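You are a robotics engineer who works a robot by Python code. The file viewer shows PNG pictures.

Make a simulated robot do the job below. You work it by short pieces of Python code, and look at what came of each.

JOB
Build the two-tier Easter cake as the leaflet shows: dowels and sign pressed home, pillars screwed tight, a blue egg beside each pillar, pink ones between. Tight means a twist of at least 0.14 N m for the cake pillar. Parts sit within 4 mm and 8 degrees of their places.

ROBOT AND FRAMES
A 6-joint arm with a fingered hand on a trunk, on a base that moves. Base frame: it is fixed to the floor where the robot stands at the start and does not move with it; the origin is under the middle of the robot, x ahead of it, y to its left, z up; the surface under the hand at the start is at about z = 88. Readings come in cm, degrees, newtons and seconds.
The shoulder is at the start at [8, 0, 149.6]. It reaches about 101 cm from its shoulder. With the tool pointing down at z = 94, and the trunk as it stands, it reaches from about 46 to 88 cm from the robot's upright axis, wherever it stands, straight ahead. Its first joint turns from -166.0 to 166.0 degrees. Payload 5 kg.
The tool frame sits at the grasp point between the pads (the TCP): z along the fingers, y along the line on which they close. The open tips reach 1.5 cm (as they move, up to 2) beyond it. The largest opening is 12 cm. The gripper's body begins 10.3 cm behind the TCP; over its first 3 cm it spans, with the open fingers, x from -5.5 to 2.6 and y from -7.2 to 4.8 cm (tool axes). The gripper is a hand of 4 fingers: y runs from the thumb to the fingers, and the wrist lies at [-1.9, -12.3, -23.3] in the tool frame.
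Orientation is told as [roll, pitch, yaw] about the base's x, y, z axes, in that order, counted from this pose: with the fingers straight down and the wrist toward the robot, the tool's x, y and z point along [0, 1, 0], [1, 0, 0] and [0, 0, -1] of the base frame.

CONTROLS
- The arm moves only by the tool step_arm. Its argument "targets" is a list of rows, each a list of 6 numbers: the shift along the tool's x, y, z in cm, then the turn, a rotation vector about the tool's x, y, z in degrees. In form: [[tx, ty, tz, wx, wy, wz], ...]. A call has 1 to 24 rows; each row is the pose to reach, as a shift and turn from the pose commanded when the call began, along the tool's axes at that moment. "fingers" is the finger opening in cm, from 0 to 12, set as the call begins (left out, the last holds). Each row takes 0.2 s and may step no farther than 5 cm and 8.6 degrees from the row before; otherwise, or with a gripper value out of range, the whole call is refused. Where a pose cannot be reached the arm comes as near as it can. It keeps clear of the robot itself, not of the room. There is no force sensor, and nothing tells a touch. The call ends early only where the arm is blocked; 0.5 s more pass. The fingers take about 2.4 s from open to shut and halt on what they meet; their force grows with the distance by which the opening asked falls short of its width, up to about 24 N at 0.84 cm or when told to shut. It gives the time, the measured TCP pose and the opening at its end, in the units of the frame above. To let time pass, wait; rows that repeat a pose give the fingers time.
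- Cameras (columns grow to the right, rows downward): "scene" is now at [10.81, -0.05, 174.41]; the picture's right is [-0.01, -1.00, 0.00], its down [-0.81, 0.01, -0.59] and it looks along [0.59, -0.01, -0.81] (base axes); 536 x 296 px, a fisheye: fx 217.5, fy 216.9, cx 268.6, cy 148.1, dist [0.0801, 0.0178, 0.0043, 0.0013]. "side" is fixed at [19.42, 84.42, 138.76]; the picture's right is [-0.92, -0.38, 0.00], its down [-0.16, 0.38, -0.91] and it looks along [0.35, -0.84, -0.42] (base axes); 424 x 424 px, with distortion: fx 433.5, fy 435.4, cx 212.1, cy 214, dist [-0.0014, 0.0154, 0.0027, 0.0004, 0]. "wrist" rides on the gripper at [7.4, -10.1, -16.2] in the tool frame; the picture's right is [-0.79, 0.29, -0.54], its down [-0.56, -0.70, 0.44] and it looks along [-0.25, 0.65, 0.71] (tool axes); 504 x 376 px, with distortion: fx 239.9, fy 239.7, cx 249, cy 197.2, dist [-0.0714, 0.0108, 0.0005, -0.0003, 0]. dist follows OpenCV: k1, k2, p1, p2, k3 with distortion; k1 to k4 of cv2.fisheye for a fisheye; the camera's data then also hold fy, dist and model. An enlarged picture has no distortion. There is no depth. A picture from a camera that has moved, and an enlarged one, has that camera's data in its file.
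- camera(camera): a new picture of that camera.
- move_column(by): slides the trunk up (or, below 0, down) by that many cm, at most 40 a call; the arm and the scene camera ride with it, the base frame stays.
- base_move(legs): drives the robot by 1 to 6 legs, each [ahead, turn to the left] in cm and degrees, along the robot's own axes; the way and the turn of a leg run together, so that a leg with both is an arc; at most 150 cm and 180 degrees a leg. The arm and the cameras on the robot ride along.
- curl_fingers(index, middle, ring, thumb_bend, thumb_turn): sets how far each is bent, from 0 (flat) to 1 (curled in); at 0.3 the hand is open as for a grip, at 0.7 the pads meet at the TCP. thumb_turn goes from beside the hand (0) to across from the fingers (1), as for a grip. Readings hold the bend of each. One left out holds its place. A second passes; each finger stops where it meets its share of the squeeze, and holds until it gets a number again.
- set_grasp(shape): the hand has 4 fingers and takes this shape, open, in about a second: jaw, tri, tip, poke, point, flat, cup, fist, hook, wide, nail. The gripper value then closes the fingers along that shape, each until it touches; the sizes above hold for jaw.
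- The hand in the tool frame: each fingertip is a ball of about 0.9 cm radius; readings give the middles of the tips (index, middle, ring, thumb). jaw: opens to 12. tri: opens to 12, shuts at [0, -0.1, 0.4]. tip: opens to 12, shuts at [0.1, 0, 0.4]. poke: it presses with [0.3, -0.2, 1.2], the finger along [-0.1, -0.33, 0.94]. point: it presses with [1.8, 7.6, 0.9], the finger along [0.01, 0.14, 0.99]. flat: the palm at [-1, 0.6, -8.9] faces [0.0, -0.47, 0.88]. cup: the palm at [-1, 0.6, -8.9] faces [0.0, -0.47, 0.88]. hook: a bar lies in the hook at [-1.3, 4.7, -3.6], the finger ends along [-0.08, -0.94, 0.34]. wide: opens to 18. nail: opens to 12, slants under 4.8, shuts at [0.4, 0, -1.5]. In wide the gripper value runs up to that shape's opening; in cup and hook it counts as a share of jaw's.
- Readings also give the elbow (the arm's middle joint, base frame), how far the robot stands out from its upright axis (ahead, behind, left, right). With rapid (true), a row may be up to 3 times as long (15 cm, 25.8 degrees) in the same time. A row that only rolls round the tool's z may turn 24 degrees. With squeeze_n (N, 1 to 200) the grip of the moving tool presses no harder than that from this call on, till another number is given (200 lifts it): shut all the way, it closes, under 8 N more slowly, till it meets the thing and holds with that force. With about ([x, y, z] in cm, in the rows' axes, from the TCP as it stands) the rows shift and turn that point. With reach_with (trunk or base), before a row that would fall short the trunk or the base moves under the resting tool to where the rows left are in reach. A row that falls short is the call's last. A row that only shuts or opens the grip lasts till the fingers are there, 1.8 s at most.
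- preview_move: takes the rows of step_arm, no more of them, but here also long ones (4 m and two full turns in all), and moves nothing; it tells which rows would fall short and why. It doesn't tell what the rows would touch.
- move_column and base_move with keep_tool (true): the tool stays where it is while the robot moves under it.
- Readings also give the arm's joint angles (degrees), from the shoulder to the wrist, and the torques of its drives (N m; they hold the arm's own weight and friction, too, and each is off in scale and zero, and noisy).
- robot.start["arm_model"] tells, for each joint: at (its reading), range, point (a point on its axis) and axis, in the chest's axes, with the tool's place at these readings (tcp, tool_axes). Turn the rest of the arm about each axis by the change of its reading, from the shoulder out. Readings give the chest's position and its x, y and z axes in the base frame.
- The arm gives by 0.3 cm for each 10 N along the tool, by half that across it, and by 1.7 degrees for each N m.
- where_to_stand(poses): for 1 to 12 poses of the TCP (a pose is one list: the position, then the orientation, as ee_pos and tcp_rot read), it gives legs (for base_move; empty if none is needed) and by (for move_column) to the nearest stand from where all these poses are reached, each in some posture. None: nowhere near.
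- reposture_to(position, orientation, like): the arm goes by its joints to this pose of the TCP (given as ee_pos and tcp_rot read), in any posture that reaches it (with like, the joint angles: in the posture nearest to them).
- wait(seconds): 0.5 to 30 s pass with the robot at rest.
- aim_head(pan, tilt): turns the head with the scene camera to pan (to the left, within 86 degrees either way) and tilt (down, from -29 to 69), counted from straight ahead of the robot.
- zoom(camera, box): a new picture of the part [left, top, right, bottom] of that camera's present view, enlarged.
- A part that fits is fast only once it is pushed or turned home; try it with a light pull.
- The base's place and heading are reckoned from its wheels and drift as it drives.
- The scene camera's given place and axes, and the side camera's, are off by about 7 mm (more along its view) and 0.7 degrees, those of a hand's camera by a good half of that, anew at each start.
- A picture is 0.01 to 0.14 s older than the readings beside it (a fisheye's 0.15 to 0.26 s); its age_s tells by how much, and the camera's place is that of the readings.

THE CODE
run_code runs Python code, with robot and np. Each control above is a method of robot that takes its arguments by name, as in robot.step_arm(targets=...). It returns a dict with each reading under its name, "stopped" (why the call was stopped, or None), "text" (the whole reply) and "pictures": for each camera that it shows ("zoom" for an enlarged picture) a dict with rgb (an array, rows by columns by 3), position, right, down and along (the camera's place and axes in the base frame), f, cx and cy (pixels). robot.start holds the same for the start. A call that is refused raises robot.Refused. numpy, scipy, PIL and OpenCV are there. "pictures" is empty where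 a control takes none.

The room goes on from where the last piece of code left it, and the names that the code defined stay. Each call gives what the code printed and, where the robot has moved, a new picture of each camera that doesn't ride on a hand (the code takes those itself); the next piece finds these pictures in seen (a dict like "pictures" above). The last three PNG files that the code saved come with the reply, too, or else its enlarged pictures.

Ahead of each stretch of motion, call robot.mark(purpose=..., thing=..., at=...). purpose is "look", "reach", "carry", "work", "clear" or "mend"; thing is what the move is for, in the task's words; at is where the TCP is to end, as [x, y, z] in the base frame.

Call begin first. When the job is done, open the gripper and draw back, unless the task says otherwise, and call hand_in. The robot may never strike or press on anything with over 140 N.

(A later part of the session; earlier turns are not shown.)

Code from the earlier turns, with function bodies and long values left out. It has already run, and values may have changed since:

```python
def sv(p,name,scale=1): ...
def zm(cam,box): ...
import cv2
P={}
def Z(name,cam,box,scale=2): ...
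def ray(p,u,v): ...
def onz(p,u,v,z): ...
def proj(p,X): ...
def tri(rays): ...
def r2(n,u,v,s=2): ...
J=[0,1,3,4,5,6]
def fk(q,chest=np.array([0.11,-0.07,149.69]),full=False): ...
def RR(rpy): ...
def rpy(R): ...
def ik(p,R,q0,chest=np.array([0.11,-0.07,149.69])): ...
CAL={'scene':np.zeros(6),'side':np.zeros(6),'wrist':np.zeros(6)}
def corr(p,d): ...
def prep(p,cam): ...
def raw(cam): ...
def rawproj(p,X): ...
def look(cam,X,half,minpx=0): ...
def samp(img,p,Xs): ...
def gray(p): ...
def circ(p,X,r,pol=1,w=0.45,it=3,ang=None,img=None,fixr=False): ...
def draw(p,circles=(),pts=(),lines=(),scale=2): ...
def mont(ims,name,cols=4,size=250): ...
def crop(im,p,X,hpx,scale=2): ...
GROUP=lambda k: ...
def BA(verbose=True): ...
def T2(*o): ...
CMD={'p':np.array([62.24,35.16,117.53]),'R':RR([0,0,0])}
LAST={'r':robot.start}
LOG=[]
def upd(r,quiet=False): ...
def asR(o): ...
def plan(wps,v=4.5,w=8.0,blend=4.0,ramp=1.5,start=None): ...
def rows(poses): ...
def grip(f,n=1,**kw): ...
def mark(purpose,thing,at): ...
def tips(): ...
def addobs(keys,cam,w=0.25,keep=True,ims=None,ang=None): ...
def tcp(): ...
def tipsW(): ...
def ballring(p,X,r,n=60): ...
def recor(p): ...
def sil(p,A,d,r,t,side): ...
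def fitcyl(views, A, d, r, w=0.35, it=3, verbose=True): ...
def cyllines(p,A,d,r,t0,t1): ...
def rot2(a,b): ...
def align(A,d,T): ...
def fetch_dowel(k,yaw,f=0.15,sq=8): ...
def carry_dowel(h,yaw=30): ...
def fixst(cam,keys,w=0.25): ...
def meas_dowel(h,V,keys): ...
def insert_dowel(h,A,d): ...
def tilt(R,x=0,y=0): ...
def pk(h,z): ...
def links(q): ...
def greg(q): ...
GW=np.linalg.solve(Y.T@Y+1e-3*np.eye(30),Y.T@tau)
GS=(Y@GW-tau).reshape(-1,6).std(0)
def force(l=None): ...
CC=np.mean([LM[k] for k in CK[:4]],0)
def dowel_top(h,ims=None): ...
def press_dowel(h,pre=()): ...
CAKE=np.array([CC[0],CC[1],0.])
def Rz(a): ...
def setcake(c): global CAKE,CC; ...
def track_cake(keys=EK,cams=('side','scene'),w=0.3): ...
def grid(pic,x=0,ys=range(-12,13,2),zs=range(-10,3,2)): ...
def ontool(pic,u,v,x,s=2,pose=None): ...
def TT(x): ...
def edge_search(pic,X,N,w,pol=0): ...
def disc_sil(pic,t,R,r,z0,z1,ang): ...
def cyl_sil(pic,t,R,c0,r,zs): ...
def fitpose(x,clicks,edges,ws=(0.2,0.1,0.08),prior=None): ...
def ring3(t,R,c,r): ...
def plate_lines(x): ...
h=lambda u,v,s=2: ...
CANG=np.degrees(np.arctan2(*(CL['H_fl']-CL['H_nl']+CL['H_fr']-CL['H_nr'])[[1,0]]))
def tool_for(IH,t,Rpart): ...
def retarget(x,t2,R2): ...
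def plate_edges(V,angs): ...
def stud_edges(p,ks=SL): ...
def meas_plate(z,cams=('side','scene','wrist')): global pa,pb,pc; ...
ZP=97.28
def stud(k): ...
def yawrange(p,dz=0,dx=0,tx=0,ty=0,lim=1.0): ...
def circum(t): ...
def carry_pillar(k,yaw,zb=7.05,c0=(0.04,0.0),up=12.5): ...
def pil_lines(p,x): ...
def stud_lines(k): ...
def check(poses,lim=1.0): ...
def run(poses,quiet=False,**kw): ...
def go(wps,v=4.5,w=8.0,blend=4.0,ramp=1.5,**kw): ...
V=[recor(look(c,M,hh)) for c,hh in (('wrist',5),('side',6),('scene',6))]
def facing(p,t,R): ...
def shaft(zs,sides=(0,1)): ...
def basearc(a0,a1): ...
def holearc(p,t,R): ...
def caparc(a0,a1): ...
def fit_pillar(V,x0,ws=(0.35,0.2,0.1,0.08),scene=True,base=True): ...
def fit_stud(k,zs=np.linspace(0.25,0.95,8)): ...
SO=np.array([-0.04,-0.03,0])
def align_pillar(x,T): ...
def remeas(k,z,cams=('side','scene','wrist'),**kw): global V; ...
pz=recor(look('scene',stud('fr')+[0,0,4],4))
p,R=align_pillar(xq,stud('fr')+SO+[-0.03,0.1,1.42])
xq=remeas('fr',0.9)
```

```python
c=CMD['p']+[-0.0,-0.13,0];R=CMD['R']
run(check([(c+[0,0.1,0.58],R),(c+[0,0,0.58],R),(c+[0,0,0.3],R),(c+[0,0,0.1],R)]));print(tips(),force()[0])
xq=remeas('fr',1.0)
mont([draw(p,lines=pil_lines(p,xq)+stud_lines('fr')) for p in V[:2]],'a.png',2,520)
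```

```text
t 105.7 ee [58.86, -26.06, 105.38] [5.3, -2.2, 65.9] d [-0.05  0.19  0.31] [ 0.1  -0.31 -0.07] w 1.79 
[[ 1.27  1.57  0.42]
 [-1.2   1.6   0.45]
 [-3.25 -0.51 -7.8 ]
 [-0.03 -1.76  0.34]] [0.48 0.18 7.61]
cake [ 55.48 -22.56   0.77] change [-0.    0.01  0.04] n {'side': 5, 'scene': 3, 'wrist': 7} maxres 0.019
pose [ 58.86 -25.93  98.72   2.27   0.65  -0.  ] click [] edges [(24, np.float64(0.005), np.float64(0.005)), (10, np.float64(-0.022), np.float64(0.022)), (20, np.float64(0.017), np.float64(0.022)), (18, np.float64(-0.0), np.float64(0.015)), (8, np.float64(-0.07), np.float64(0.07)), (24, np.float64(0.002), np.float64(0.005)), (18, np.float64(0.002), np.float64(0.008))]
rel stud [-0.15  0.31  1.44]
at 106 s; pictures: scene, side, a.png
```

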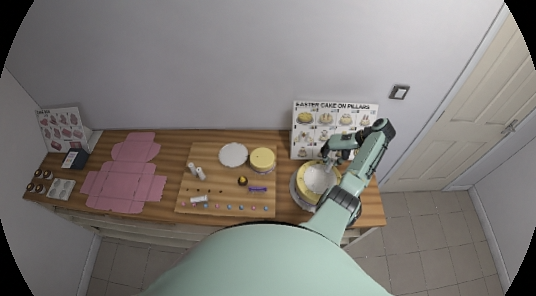

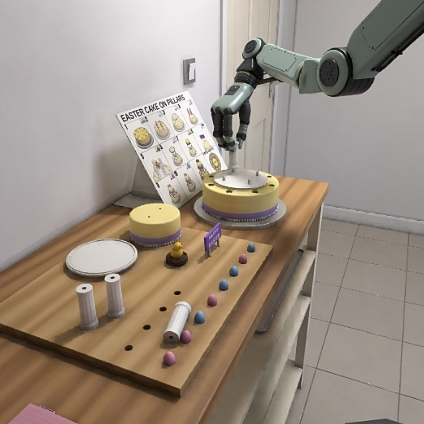

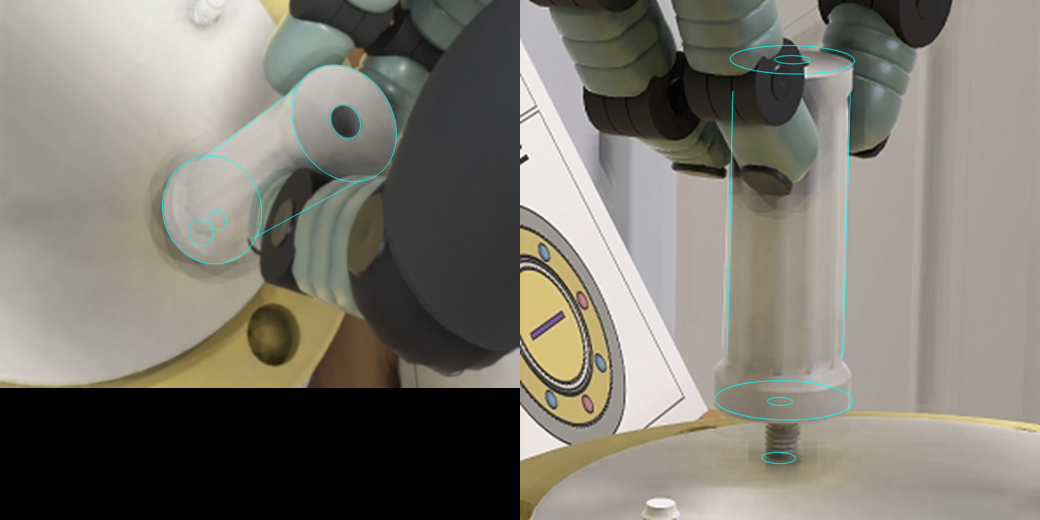

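```python
go([(CMD['p']+[0,0,0.55],None,0.3)],ramp=1);print(tips(),force()[0])
xq=remeas('fr',1.5,ws=(0.35,0.25,0.15,0.1,0.08))
mont([draw(p,lines=pil_lines(p,xq)+stud_lines('fr')) for p in V[:2]],'a.png',2,520)
```

```text
t 106.5 ee [58.95, -26.31, 105.68] [5.4, -2.2, 65.8] d [ 0.04 -0.06  0.06] [ 0.14 -0.22 -0.16] w 1.69 
[[ 1.27  1.57  0.42]
 [-1.22  1.47  0.56]
 [-3.25 -0.51 -7.8 ]
 [ 0.03 -1.87  0.39]] [ 0.1   0.36 -0.77]
cake [ 55.48 -22.57   0.69] change [-0.   -0.01 -0.07] n {'side': 5, 'scene': 4, 'wrist': 7} maxres 0.019
pose [ 58.86 -25.86  98.78   2.82   1.06  -0.  ] click [] edges [(24, np.float64(0.007), np.float64(0.027)), (10, np.float64(-0.012), np.float64(0.012)), (20, np.float64(-0.008), np.float64(0.027)), (18, np.float64(0.033), np.float64(0.033)), (19, np.float64(-0.004), np.float64(0.007)), (24, np.float64(0.003), np.float64(0.013)), (18, np.float64(-0.001), np.float64(0.008))]
rel stud [-0.15  0.39  1.5 ]
at 107 s; pictures: scene, side, a.png
```

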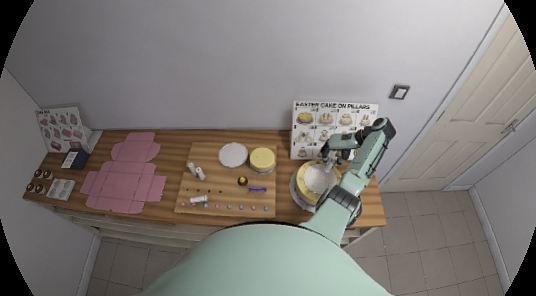

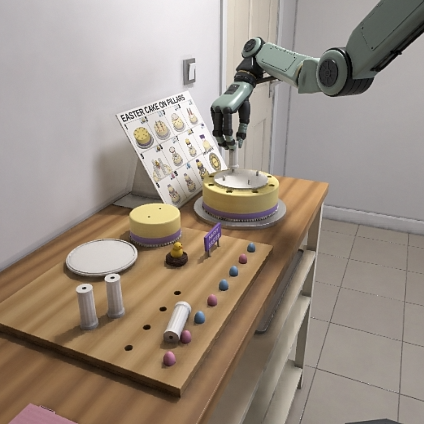

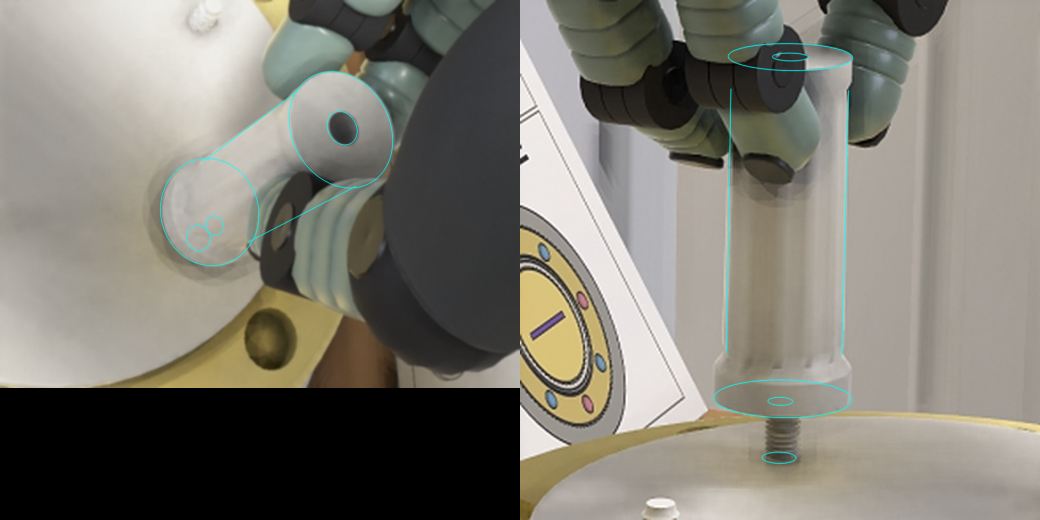

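```python
SO=np.array([-0.05,-0.04,0])
def seat_pillar(k,xq,n=3,tol=0.07):
    for i in range(n):
        e=xq[:3]-stud(k)-SO
        if np.hypot(*e[:2])<tol and np.hypot(*xq[3:5])<2.5: break
        p,R=align_pillar(xq,stud(k)+SO+[0,0,1.48]);go([(p,R,0.4)],w=2.5,ramp=1)
        xq=remeas(k,1.48,ws=(0.25,0.15,0.1,0.08))
    else:
        if np.hypot(*(xq[:3]-stud(k)-SO)[:2])>0.1: return xq
    e=xq[:3]-stud(k)-SO;c=CMD['p']-[e[0],e[1],0]
    run(check([(c-[0,0,0.2],CMD['R']),(c-[0,0,e[2]-1.05],CMD['R'])]));print(tips(),force()[0])
    return remeas(k,1.1,ws=(0.25,0.15,0.1,0.08))
xq=seat_pillar('fr',xq)
mont([draw(p,lines=pil_lines(p,xq)+stud_lines('fr')) for p in V[:2]],'a.png',2,520)
```

```text
t 107.6 ee [58.97, -26.36, 105.64] [3.1, -0.1, 65.8] d [ 0.05 -0.05  0.03] [ 0.11 -0.4  -0.19] w 1.69 
cake [ 55.48 -22.57   0.72] change [-0.    0.    0.02] n {'side': 5, 'scene': 4, 'wrist': 7} maxres 0.018
pose [ 59.04 -26.26  98.78  -0.    -0.07  -0.  ] click [] edges [(24, np.float64(0.003), np.float64(0.004)), (10, np.float64(-0.042), np.float64(0.042)), (15, np.float64(-0.029), np.float64(0.037)), (18, np.float64(0.0), np.float64(0.004)), (21, np.float64(-0.015), np.float64(0.019)), (24, np.float64(0.009), np.float64(0.019)), (18, np.float64(0.021), np.float64(0.021))]
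rel stud [ 0.05 -0.01  1.5 ]
t 108.5 ee [58.87, -26.2, 105.07] [3.1, -0.1, 65.8] d [-0.01  0.1  -0.09] [ 0.11 -0.4  -0.19] w 1.82 
[[ 1.08  1.57  0.39]
 [-1.22  1.57  0.4 ]
 [-3.25 -0.51 -7.8 ]
 [ 0.03 -1.87  0.39]] [-0.04  0.32  0.48]
cake [ 55.48 -22.57   0.71] change [ 0. -0. -0.] n {'side': 5, 'scene': 4, 'wrist': 7} maxres 0.023
pose [ 58.98 -26.31  98.33  -0.46  -0.07  -0.  ] click [] edges [(24, np.float64(0.008), np.float64(0.011)), (10, np.float64(-0.039), np.float64(0.039)), (20, np.float64(0.021), np.float64(0.029)), (18, np.float64(-0.001), np.float64(0.006)), (21, np.float64(-0.008), np.float64(0.01)), (24, np.float64(0.013), np.float64(0.028)), (18, np.float64(0.025), np.float64(0.025))]
rel stud [-0.02 -0.05  1.05]
at 108 s; pictures: scene, side, a.png
```

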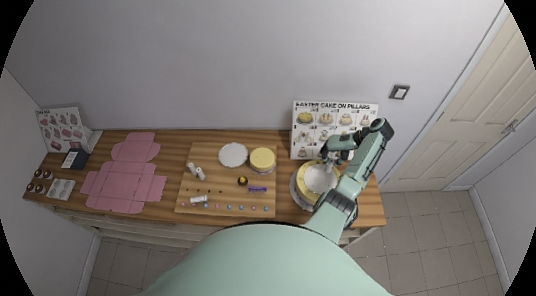

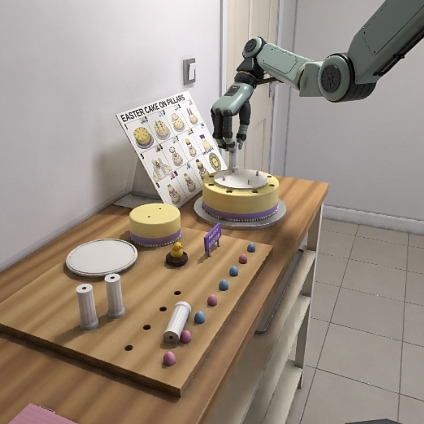

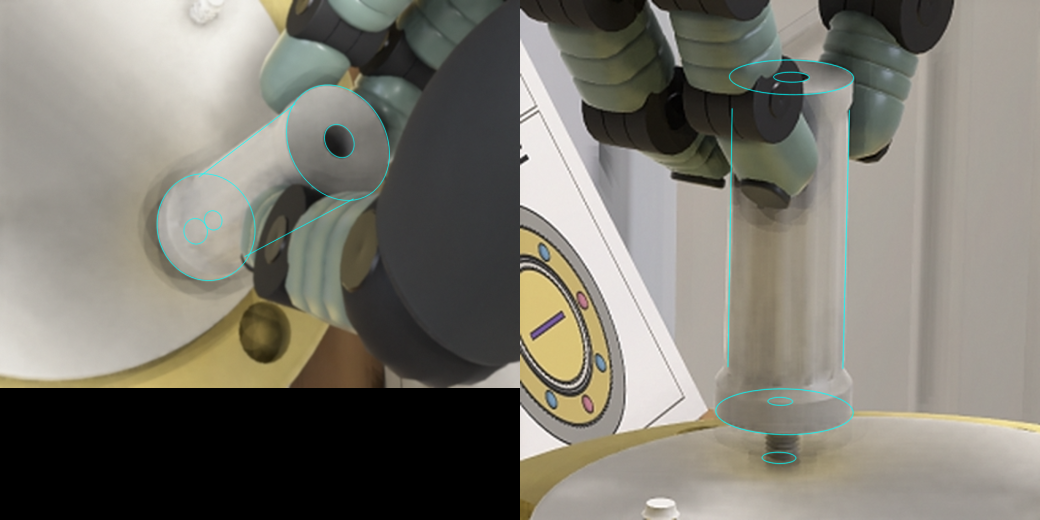

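```python
mark('work','pillar',CMD['p']-[0,0,1])
for i in range(4):
    run([(CMD['p']-[0,0,0.27],CMD['R'])],quiet=True);F=force()[0];print(LOG[-1][1],F)
    if F[2]>2.5: break
xq=remeas('fr',1.05-0.27*i-0.1,ws=(0.25,0.15,0.1,0.08))
mont([draw(p,lines=pil_lines(p,xq)+stud_lines('fr')) for p in V[:2]],'a.png',2,520)
```

```text
[-0.11 -0.15 -0.11] [-0.08  0.83 -0.58]
[-0.03  0.12  0.03] [ 0.28  0.82 -0.25]
[-0.01  0.13  0.25] [-0.06  0.5   2.89]
cake [ 55.48 -22.57   0.72] change [0.   0.   0.01] n {'side': 5, 'scene': 4, 'wrist': 7} maxres 0.019
pose [ 58.97 -26.27  97.72   0.07   0.15   0.  ] click [] edges [(24, np.float64(0.006), np.float64(0.006)), (10, np.float64(-0.04), np.float64(0.04)), (17, np.float64(0.038), np.float64(0.049)), (18, np.float64(-0.001), np.float64(0.008)), (21, np.float64(-0.023), np.float64(0.023)), (24, np.float64(0.008), np.float64(0.018)), (17, np.float64(0.03), np.float64(0.03))]
rel stud [-0.02 -0.02  0.44]
at 110 s; pictures: scene, side, a.png
```

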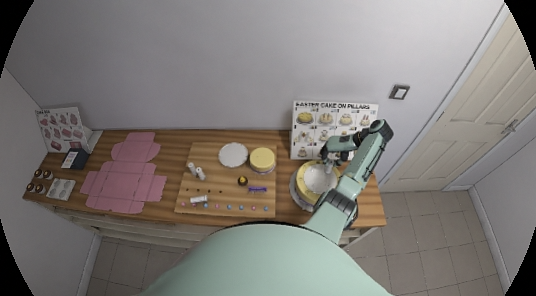

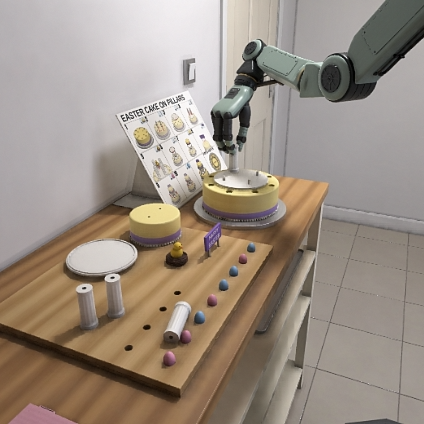

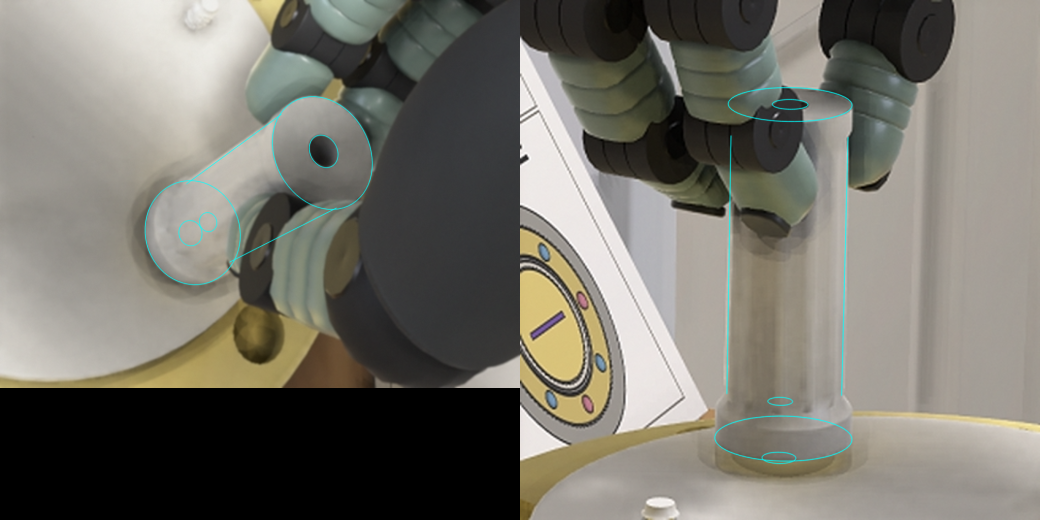

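```python
pl0=corr(dict(P['tray'],f=985.2,cx=-74.4,cy=397.5),CAL['scene'])
ps0=prep(zm('side',[10,0,210,200]),'side')
TL,e=tri([ray(pl0,*h(93,262)),ray(ps0,*h(447,487))]);print('leaflet top left',TL,e)
print('bottom',onz(pl0,*h(62,834),88.2),onz(pl0,*h(852,848),88.2),'top right',onz(pl0,*h(985,274),TL[2]))
def spin(a,dz=0,step=8.0,ramp=1.5):
    c0,_=circum(tips());piv=CMD['p']+CMD['R']@np.r_[c0,0.4]
    N=int(np.ceil(abs(a)/step+ramp));t=np.arange(1,N+1.);vm=1/(N-ramp)
    u=np.where(t<ramp,vm*t**2/(2*ramp),np.where(t>N-ramp,1-vm*(N-t)**2/(2*ramp),vm*(t-ramp/2)))
    return [(piv+Rz(a*s)@(CMD['p']-piv)+[0,0,dz*s],Rz(a*s)@CMD['R']) for s in u]
def pil_height(k,z0):
    p=recor(look('side',stud(k)+[0,0,1],2.5,32));t=stud(k)+SO+[0,0,z0]
    x=fitpose(np.r_[t,0,0,0],[],[(p,basearc(-80,80))],ws=(0.15,0.08),prior=(np.r_[t,0,0,0],np.array([0.2,0.005,1,.01,.01,.01])));return x[2]-ZP,p
z,p0=pil_height('fr',0.44);print(z)
w0=zm('wrist',[190,200,300,290])['rgb']
run(check(spin(-90,-0.04)));print(tips(),force())
z,p1=pil_height('fr',0.4);print(z);track_cake()
w1=zm('wrist',[190,200,300,290])['rgb']
mont([p0['rgb'],p1['rgb'],w0,w1],'a.png',2,480)
```

```text
leaflet top left [ 86.69 -11.28 114.24] [np.float64(0.0027388801654409916), np.float64(0.0027388801654387764)]
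bottom [ 71.7  -11.05  88.2 ] [ 70.82 -53.19  88.2 ] top right [ 85.77 -53.35 114.24]
pose [ 58.97 -26.25  97.71   0.     0.     0.  ] click [] edges [(20, np.float64(0.001), np.float64(0.01))]
0.43427275107463004
t 113.0 ee [58.77, -26.36, 104.51] [3.5, -0.4, -24.2] d [-0.15 -0.14  0.2 ] [-0.16 -0.54 -0.19] w 1.69 
[[ 1.08  1.57  0.39]
 [-1.17  1.49  0.47]
 [-3.25 -0.51 -7.8 ]
 [-0.07 -1.89  0.36]] (array([-0.5 ,  0.57,  2.75]), array([ 0.29, -1.7 , -0.71, -0.24, -0.11,  0.12]))
pose [ 58.99 -26.25  97.68  -0.    -0.    -0.  ] click [] edges [(21, np.float64(-0.001), np.float64(0.006))]
0.4029978605034046
cake [ 55.48 -22.57   0.71] change [ 0.   -0.01 -0.01] n {'side': 5, 'scene': 4} maxres 0.018
at 113 s; pictures: scene, side, a.png
```

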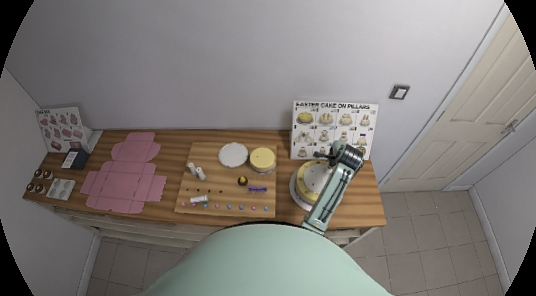

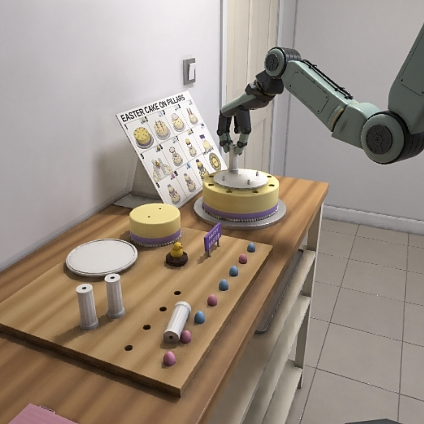

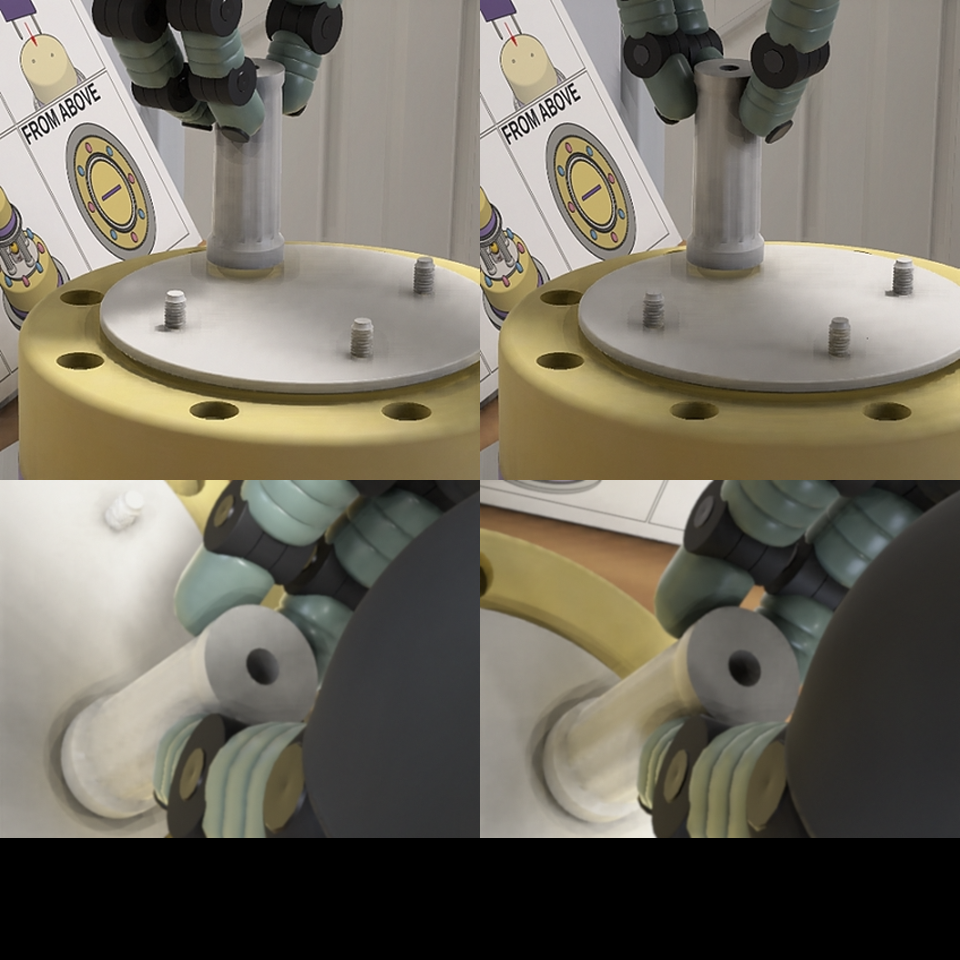

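```python
run(check(spin(-92,-0.035)));print(tips(),force())
z,p1=pil_height('fr',0.37);print(z);track_cake()
print(yawrange(stud('fr')+[0,0,7.1]))
pv=robot.preview_move(targets=[[0,0,0,0,0,0]]);print([l for l in LAST['r']['text'].split('\n') if 'allow' in l])
sv(look('side',stud('fr')+[0,0,8],14),'a.png',1.6)
```

```text
t 115.9 ee [59.03, -26.12, 104.45] [3.9, 0.1, -116.0] d [0.12 0.06 0.18] [-0.26 -0.4   0.01] w 1.77 
[[ 1.08  1.57  0.39]
 [-1.24  1.47  0.43]
 [-3.25 -0.51 -7.8 ]
 [-0.01 -1.9   0.33]] (array([0.52, 0.73, 2.48]), array([-0.22, -1.69, -1.14,  0.04, -0.09, -0.06]))
pose [ 59.01 -26.26  97.63  -0.    -0.    -0.  ] click [] edges [(21, np.float64(-0.002), np.float64(0.006))]
0.3538312112925155
cake [ 55.48 -22.57   0.73] change [0.   0.   0.02] n {'side': 5, 'scene': 4} maxres 0.042
[-105, 60]
["joints allow a turn about the tool's z of: [10.0, -210.0]"]
at 116 s; pictures: scene, side, a.png
```

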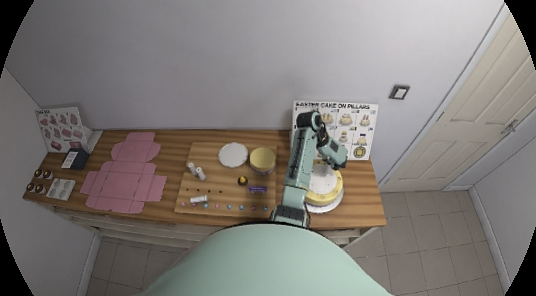

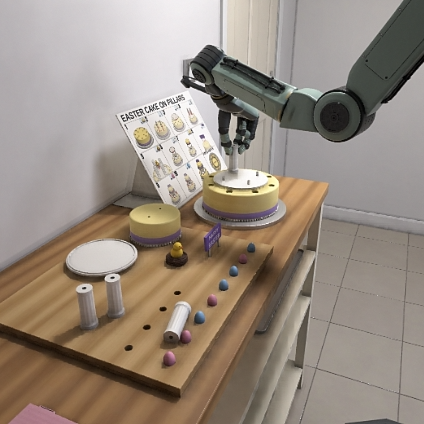

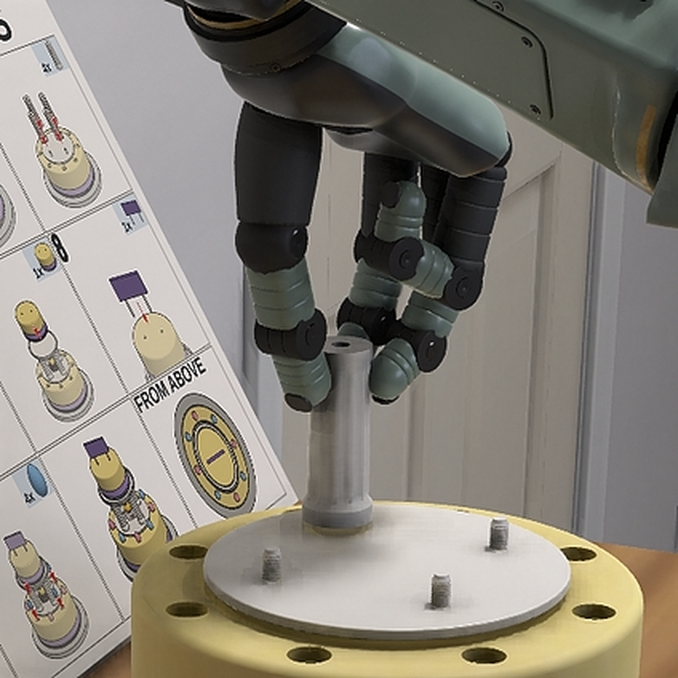

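```python
def yawof(R): return np.degrees(np.arctan2(R[1,1],R[0,1]))
def rolls(p,y0,y1,step,ramp=1.5,dz=0):
    a=y1-y0;N=int(np.ceil(abs(a)/step+ramp));t=np.arange(1,N+1.);vm=1/(N-ramp)
    u=np.where(t<ramp,vm*t**2/(2*ramp),np.where(t>N-ramp,1-vm*(N-t)**2/(2*ramp),vm*(t-ramp/2)))
    return [(p+[0,0,dz*s],RR([0,0,y0+a*s])) for s in u]
print(yawrange(stud('fr')+[0,0,7.2],6))
AXP=np.r_[stud('fr')[:2]+SO[:2]+[-0.05,0.02],ZP+0.35+7.5-0.7]
y0=yawof(CMD['R'])
ps=[(CMD['p'],CMD['R']),(AXP,RR([0,0,y0+3]))]+rolls(AXP,y0+3,82,20)
check(ps)
try: run(ps,fingers=3.8)
except robot.Refused as e:
    print('refused',e)
print(tips(),force()[0]);z,p1=pil_height('fr',0.35);print(z);track_cake()
pc=look('side',AXP+[0,0,1],7);pb=look('scene',AXP+[0,0,1],7)
sv(draw(pb,[(AXP+[0,0,0.7],5.87),(AXP+[0,0,0.7],1.33)],scale=1.6),'a.png')
```

```text
[-125, 85]
t 120.4 ee [59.04, -26.25, 104.4] [-0.6, -0.2, 82.1] d [ 0.09 -0.01 -0.03] [ 0.12 -0.62  0.1 ] w 3.88 
[[ 1.09  2.8   0.46]
 [-1.1   2.86  0.39]
 [-3.34 -0.8  -6.65]
 [ 0.1  -2.91  0.33]] [0.01 0.68 0.45]
pose [ 59.   -26.26  97.63  -0.    -0.    -0.  ] click [] edges [(21, np.float64(-0.001), np.float64(0.005))]
0.3533100246099252
cake [ 55.48 -22.57   0.71] change [-0.    0.   -0.02] n {'side': 5, 'scene': 4} maxres 0.019
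at 120 s; pictures: scene, side, a.png
```

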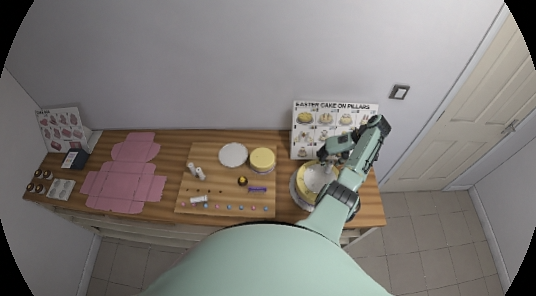

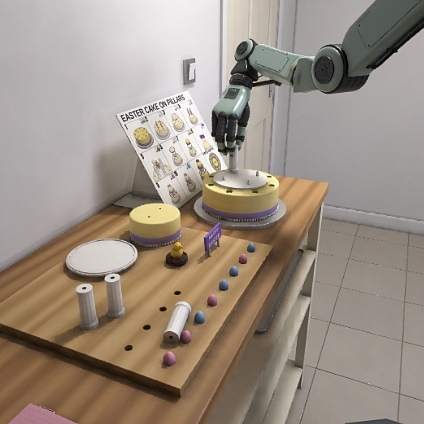

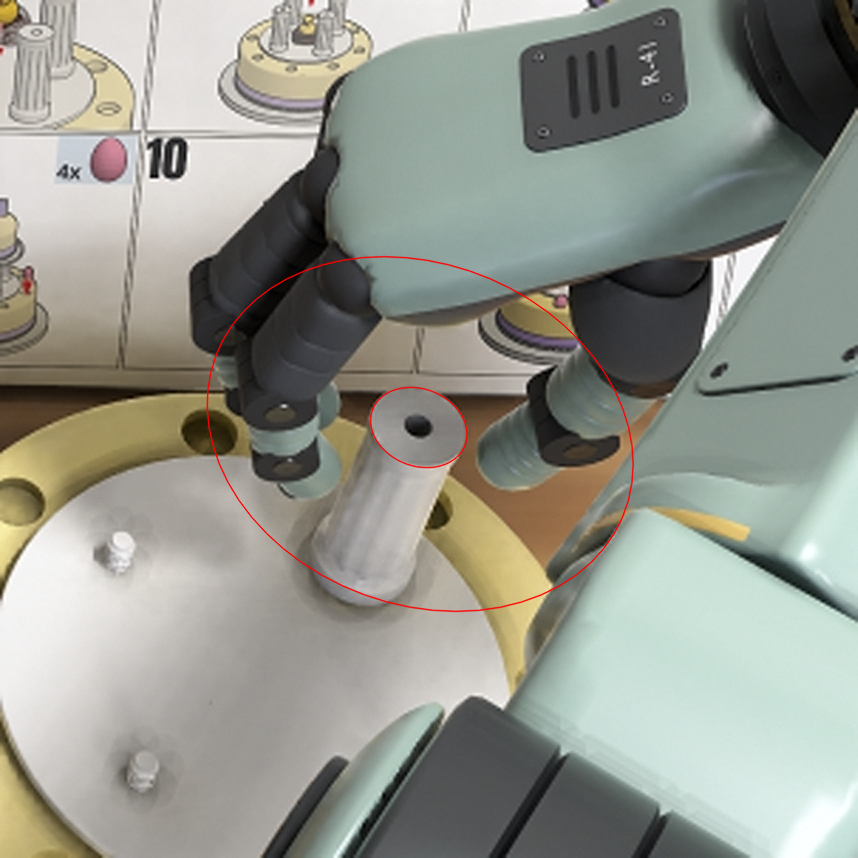

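```python
def stroke(y1,step=14,sq=10,f=1.2):
    y0=yawof(CMD['R'])
    ps=[(CMD['p'],CMD['R'])]+rolls(CMD['p'],y0,y1,step,dz=-0.15*abs(y1-y0)/360)
    run(check(ps),fingers=f,squeeze_n=sq);F,dt=force();print(tips()[[0,1,3]].round(2).tolist(),F,dt[-1].round(2))
def back(y1,step=20,f=3.8,p=None):
    y0=yawof(CMD['R']);ps=[(CMD['p'],CMD['R'])]
    if p is not None: y0+=3;ps+=[(p,RR([0,0,y0]))]
    run(check(ps+rolls(ps[-1][0],y0,y1,step)),fingers=f)
stroke(-121);z,p1=pil_height('fr',0.27);print(z);track_cake()
```

```text
t 124.7 ee [58.92, -26.06, 104.32] [0.3, 0.2, -121.1] d [-0.03  0.18 -0.03] [ 0.02 -0.36 -0.1 ] w 1.62 
[[1.11, 1.67, 0.51], [-1.18, 1.61, 0.39], [-0.2, -1.89, 0.32]] [-0.46  0.95  0.27] 0.04
pose [ 58.99 -26.26  97.61   0.     0.     0.  ] click [] edges [(21, np.float64(-0.001), np.float64(0.005))]
0.32971543216436316
cake [ 55.48 -22.58   0.74] change [ 0.01 -0.01  0.03] n {'side': 5, 'scene': 4} maxres 0.021
at 125 s; pictures: scene, side, 894_zoom.png, 895_zoom.png, 896_zoom.png
```

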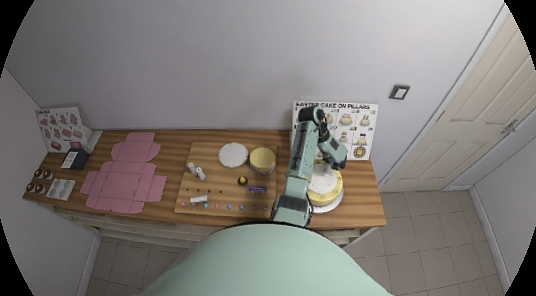

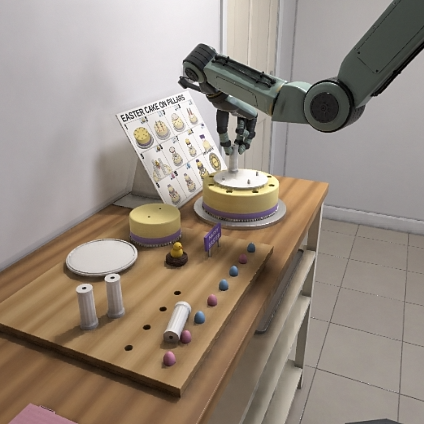

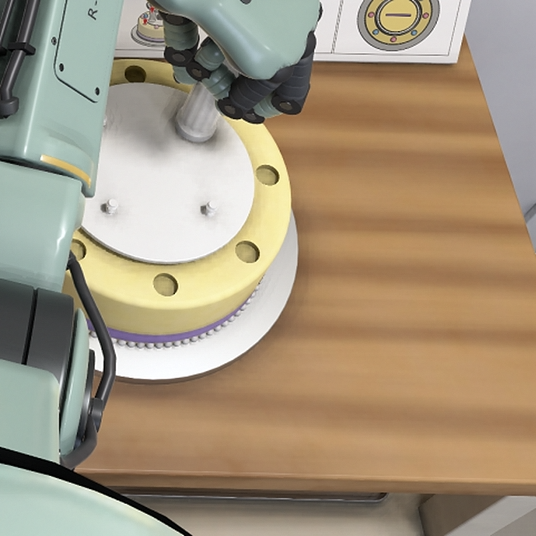

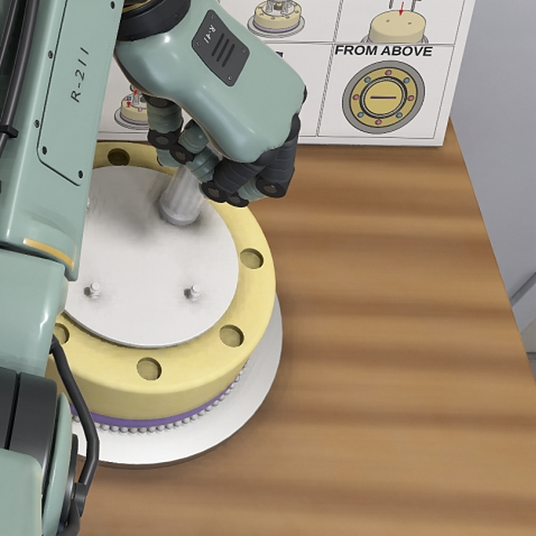

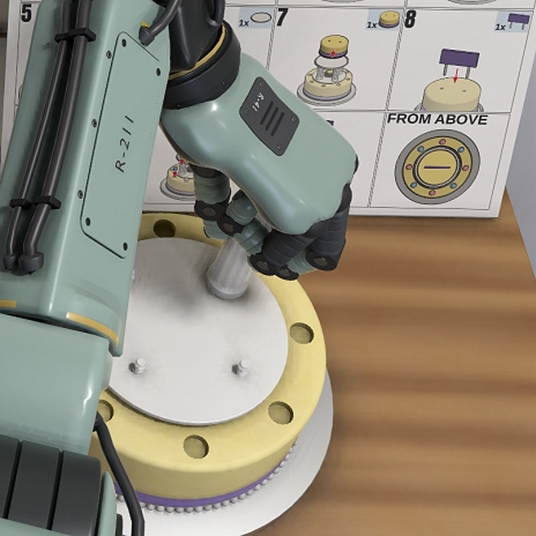

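```python
pa=recor(zm('side',[220,160,244,184]) and prep(zm('side',[220,160,244,184]),'side'))
t=stud('fr')+SO
sv(draw(pa,[(t+[0,0,0.33],1.5),(t,1.5,(0,255,0))]),'a.png')
def cropat(p,X,half,size=400):
    c=proj(p,X);hp=p['f']*half/np.linalg.norm(X-p['position'])
    Mx=np.array([[size/(2*hp),0,size/2-c[0]*size/(2*hp)],[0,size/(2*hp),size/2-c[1]*size/(2*hp)]])
    return cv2.warpAffine(p['rgb'],Mx,(size,size),flags=cv2.INTER_CUBIC)
mont([cropat(p0,t+[0,0,1],2.2,500),cropat(p1,t+[0,0,1],2.2,500)],'b.png',2,500)
```

```text
at 125 s; pictures: a.png, b.png
```

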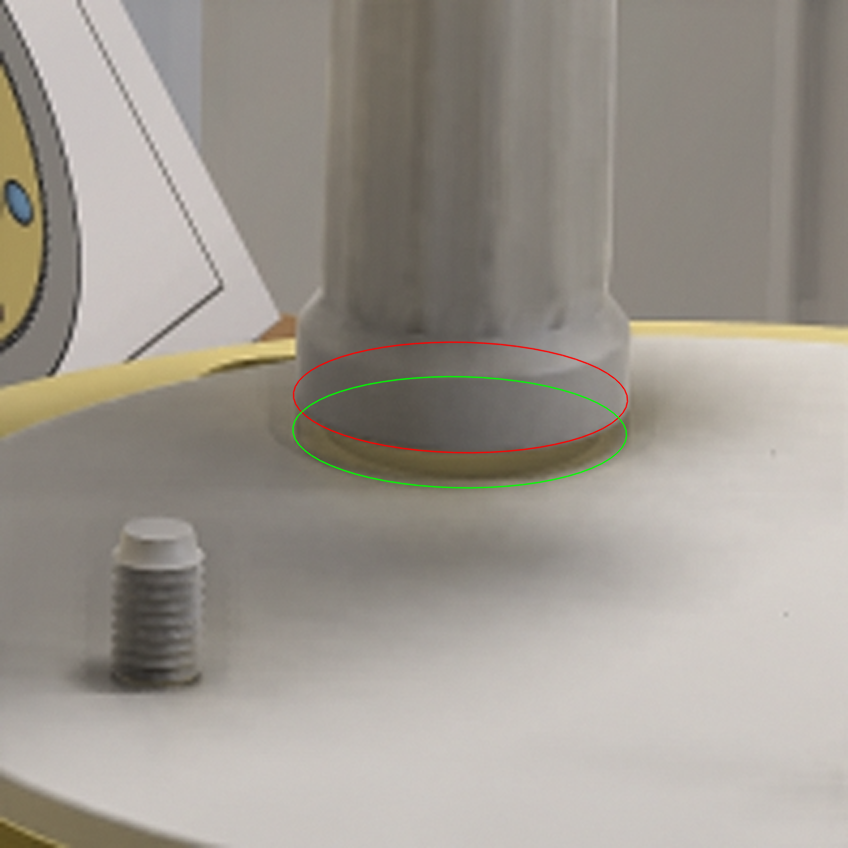

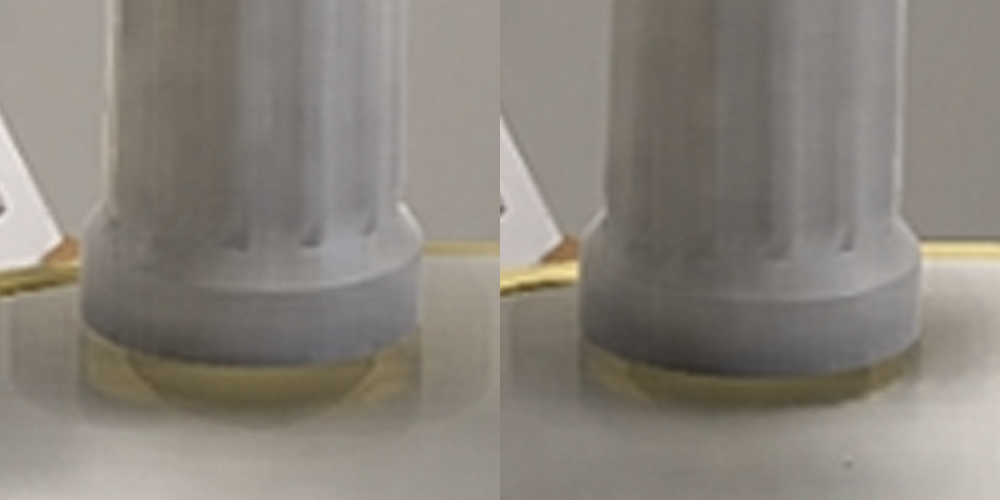

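```python
def gap(k,z0):
    z,p=pil_height(k,z0)
    x0=np.r_[CC[:2]+SO[:2],97.3,0,0,CANG+CAKE[2]];pc=recor(look('side',CC+[0,0,1],8.5))
    x=fitpose(x0,[],plate_edges((pc,),(np.arange(50,190,3.),)),ws=(0.12,0.08),prior=(x0,np.array([.2,.2,.002,.01,.01,.01])))
    dv=(x[:2]-x0[:2])@np.array([0.33,-0.94])
    print(k,'gap',round(z,3),'corrected',round(z-0.385*dv,3));sv(cropat(p,stud(k)+[0,0,1],2.2,300),'a.png');return z-0.385*dv
import io,contextlib
def quiet(f,*a,**k):
    b=io.StringIO()
    with contextlib.redirect_stdout(b): r=f(*a,**k)
    print(b.getvalue().strip().split('\n')[-1]);return r
quiet(gap,'fr',0.33)
back(82);quiet(gap,'fr',0.33)
grip(1.2,squeeze_n=10);print(tips()[[0,1,3]].round(2).tolist())
def turn(y1,step=14,pre=0.0):
    y0=yawof(CMD['R']);ps=rolls(CMD['p'],y0,y1,step,dz=-0.125*abs(y1-y0)/360)
    run(check(ps));F,dt=force();print(tips()[[0,1,3]].round(2).tolist(),F,dt[-1].round(2))
turn(-121);quiet(gap,'fr',0.27);track_cake()
```

```text
fr gap 0.325 corrected 0.195
t 129.2 ee [59.05, -26.2, 104.29] [-0.4, 0.0, 81.7] d [ 0.1   0.04 -0.06] [-0.06 -0.4  -0.3 ] w 3.85 
fr gap 0.305 corrected 0.301
t 130.5 ee [59.05, -26.27, 104.28] [-0.4, -0.1, 81.9] d [ 0.1  -0.03 -0.07] [ 0.04 -0.41 -0.1 ] w 2.01 
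[[1.13, 1.75, 0.45], [-1.08, 1.66, 0.4], [0.03, -1.92, 0.27]]
t 134.2 ee [59.03, -26.27, 104.25] [0.4, -0.1, -120.8] d [ 0.08 -0.03 -0.02] [-0.29 -0.29  0.2 ] w 2.05 
[[1.12, 1.63, 0.41], [-1.13, 1.57, 0.43], [0.03, -1.92, 0.27]] [-1.23  1.29 -2.48] 0.08
fr gap 0.334 corrected 0.199
cake [ 55.48 -22.57   0.77] change [-0.    0.01  0.03] n {'side': 5, 'scene': 3} maxres 0.027
at 134 s; pictures: scene, side, a.png
```

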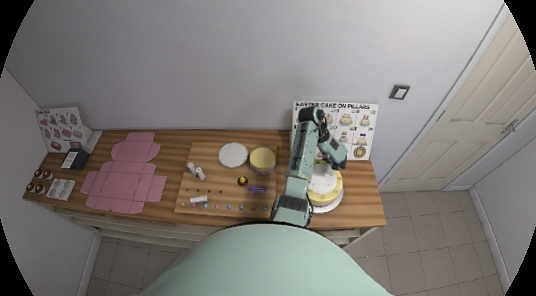

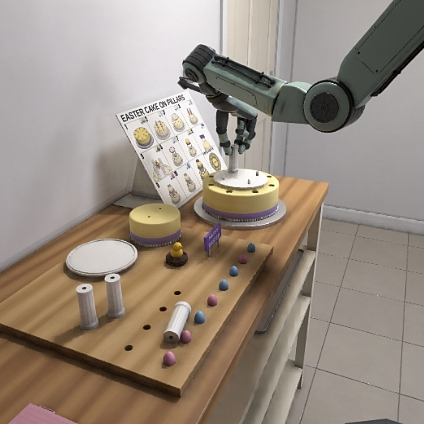

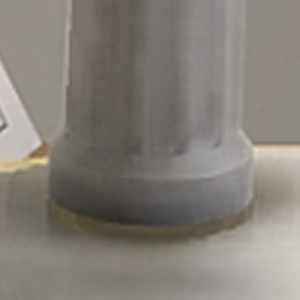

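```python
back(82);z=quiet(gap,'fr',0.25)
grip(1.2,squeeze_n=10)
def turn(y1,step=14,pre=0.2):
    y0=yawof(CMD['R']);c=CMD['p']-[0,0,pre]
    ps=[(c,RR([0,0,y0-4]))]+rolls(c,y0-4,y1,step,dz=-0.125*abs(y1-y0)/360,ramp=1)
    run(check(ps));F,dt=force();print(tips()[[0,1,3]].round(2).tolist(),F,dt[-1].round(2))
turn(-121);quiet(gap,'fr',z-0.07);track_cake()
```

```text
t 138.7 ee [58.85, -26.25, 104.27] [-0.3, -0.3, 82.4] d [-0.1  -0.01 -0.  ] [ 0.26 -0.34  0.4 ] w 3.75 
fr gap 0.236 corrected 0.22
t 140.0 ee [58.87, -26.3, 104.22] [-0.2, -0.3, 82.1] d [-0.08 -0.06 -0.05] [ 0.27 -0.24  0.1 ] w 1.93 
t 144.1 ee [58.91, -26.15, 104.1] [0.1, -0.1, -121.2] d [-0.04  0.09  0.1 ] [-0.14 -0.03 -0.2 ] w 1.79 
[[1.08, 1.69, 0.37], [-1.18, 1.67, 0.33], [-0.03, -1.82, 0.32]] [-0.95  0.89 -1.16] 0.0
fr gap -0.009 corrected -0.146
cake [ 55.48 -22.58   0.71] change [ 0.   -0.01 -0.06] n {'side': 5, 'scene': 4} maxres 0.02
at 144 s; pictures: scene, side, a.png
```

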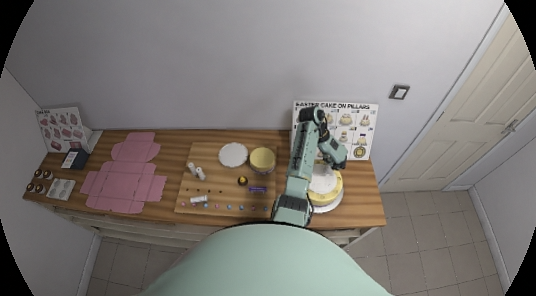

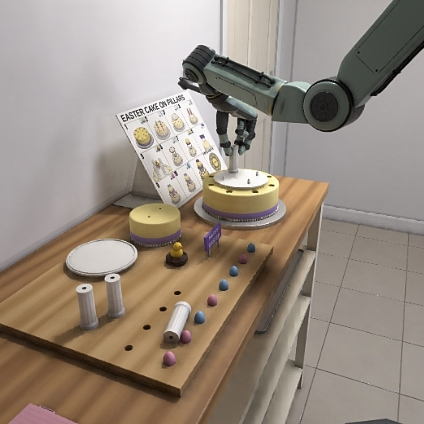

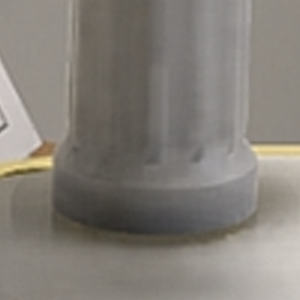

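```python
def gap2(k,z0):
    # upper edge of the foot's collar is clearer than its shadowed lower edge; use the cap's rim as well
    p=recor(look('side',stud(k)+[0,0,4],4.5,32));t=stud(k)+SO+[0,0,z0]
    x=fitpose(np.r_[t,0,0,0],[],[(p,basearc(-80,80))],ws=(0.07,0.05),prior=(np.r_[t,0,0,0],np.array([0.2,0.005,1,.01,.01,.01])))
    sv(np.hstack([cropat(p,stud(k)+[0,0,1],2.2,300),cropat(p,stud(k)+[0,0,7.5],2.2,300)]),'a.png');print(k,'gap',round(x[2]-ZP,3));return x[2]-ZP
back(82,p=CMD['p']+[-0.03,0.04,0.12]);z=quiet(gap2,'fr',0.165)
grip(1.2,squeeze_n=10);turn(-121,pre=0.15)
back(82,p=CMD['p']+[0,0,0.15]);z=quiet(gap2,'fr',z-0.07);track_cake()
```

```text
t 148.7 ee [59.05, -26.01, 104.09] [-0.4, -0.1, 82.2] d [ 0.13  0.19 -0.03] [ 0.04 -0.41  0.2 ] w 3.86 
fr gap 0.157
t 150.2 ee [59.06, -26.04, 104.04] [-0.4, -0.1, 81.9] d [ 0.14  0.16 -0.08] [ 0.04 -0.41 -0.1 ] w 1.81 
t 154.0 ee [58.88, -26.07, 104.02] [0.4, 0.0, -121.2] d [-0.04  0.13  0.12] [-0.21 -0.34 -0.2 ] w 1.73 
[[1.15, 1.71, 0.38], [-1.1, 1.49, 0.39], [0.03, -1.93, 0.32]] [-0.48  1.53  0.52] 0.02
t 158.7 ee [59.04, -26.13, 104.02] [-0.3, -0.2, 82.1] d [ 0.12  0.07 -0.03] [ 0.16 -0.32  0.1 ] w 3.88 
fr gap 0.08
cake [ 55.48 -22.57   0.74] change [-0.    0.01  0.03] n {'side': 5, 'scene': 3} maxres 0.013
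at 159 s; pictures: scene, side, a.png
```

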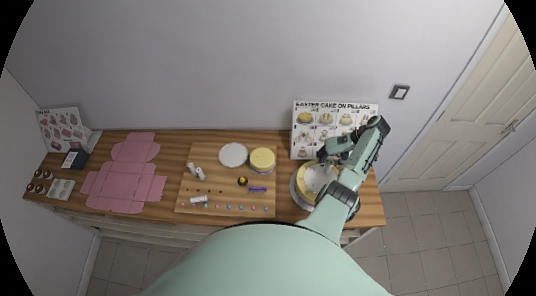

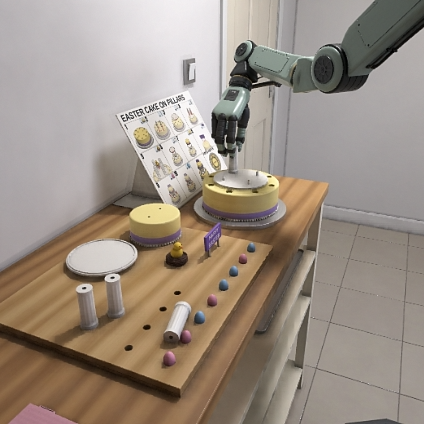

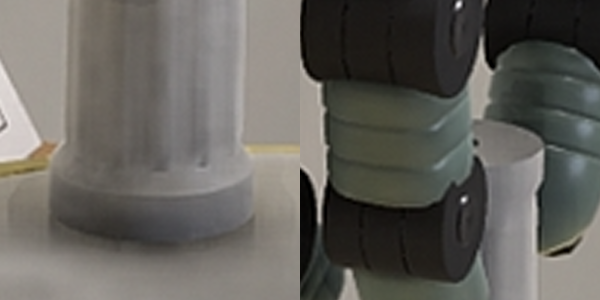

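```python
def fitgrav():
    global GW,GS
    Ys=np.array([np.hstack([greg(np.array(l[3])),np.eye(6)]) for l in LOG]);ts=np.array([np.array(l[4])[J] for l in LOG])
    w=np.ones(len(LOG));s=np.array([.36,.3,.3,.08,.09,.05])
    for it in range(8):
        A_=(Ys/s[None,:,None]*w[:,None,None]).reshape(-1,30);b=(ts/s*w[:,None]).ravel()
        GW=np.linalg.solve(A_.T@A_+1e-3*np.eye(30),A_.T@b);r=Ys@GW-ts
        w=(np.linalg.norm(r/s,axis=1)<(12 if it==0 else 4.2)).astype(float)
    GS=r[w>0].std(0);print('used',int(w.sum()),len(w),GS)
fitgrav()
def wrench(l=None):
    l=l or LOG[-1];q=np.array(l[3]);dt=np.array(l[4])[J]-np.hstack([greg(q),np.eye(6)])@GW
    L,p=links(q);A_=np.array([np.r_[np.cross(ax,p-pt),ax[2]] for pt,ax,_ in L])/GS[:,None]
    C=np.linalg.inv(A_.T@A_);x=C@A_.T@(-dt/GS);return x,np.sqrt(np.diag(C))
print([wrench(l)[0][3].round(2) for l in LOG[-12:]],wrench()[1])
grip(1.2,squeeze_n=10)
def creep(n,da=20,lim=0.13):
    for i in range(n):
        y=yawof(CMD['R']);c=CMD['p']-[0,0,0.125*da/360+(0.15 if creep.first else 0)];creep.first=False
        run(check([(c,RR([0,0,y-da/2])),(c,RR([0,0,y-da]))]),quiet=True);w_=wrench()[0];a0=CAKE[2]
        b=io.StringIO()
        with contextlib.redirect_stdout(b): track_cake(cams=('side',))
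        print(round(y-da),'W',w_,'dyaw',LOG[-1][2][2].round(2),'tips x',tips()[[0,1,3],0],'cake',CAKE)
        if w_[3]>lim or abs(CAKE[2]-a0)>0.3: return True
creep.first=True;creep(10)
```

```text
used 53 74 [0.31 0.43 0.36 0.07 0.07 0.04]
[np.float64(-0.01), np.float64(0.06), np.float64(-0.0), np.float64(-0.01), np.float64(0.03), np.float64(0.08), np.float64(0.08), np.float64(-0.03), np.float64(-0.08), np.float64(0.01), np.float64(0.01), np.float64(-0.02)] [0.25 0.32 0.52 0.05]
t 160.2 ee [58.97, -26.16, 104.11] [-0.2, -0.2, 81.8] d [0.05 0.04 0.06] [ 0.17 -0.23 -0.2 ] w 2.07 
62 W [-0.55 -1.44  0.3  -0.03] dyaw -0.1 tips x [ 1.09 -1.2  -0.11] cake [ 55.48 -22.57   0.68]
42 W [-0.83  0.31  0.4  -0.02] dyaw -0.1 tips x [ 1.09 -1.2   0.  ] cake [ 55.48 -22.56   0.73]
22 W [-0.43 -0.01  2.4  -0.07] dyaw -0.2 tips x [ 1.09 -1.2   0.  ] cake [ 55.48 -22.57   0.7 ]
2 W [-0.54 -0.38  1.44  0.13] dyaw -0.1 tips x [ 1.09 -1.2   0.  ] cake [ 55.48 -22.56   0.75]
-18 W [-0.87  0.84  0.42  0.07] dyaw 0.1 tips x [ 1.11 -1.07 -0.14] cake [ 55.48 -22.57   0.73]
-38 W [-0.71  0.03 -0.12  0.3 ] dyaw 0.2 tips x [ 1.11 -1.03 -0.19] cake [ 55.48 -22.57   0.73]
at 165 s; pictures: scene, side, 1040_zoom.png, 1041_zoom.png, 1042_zoom.png
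```

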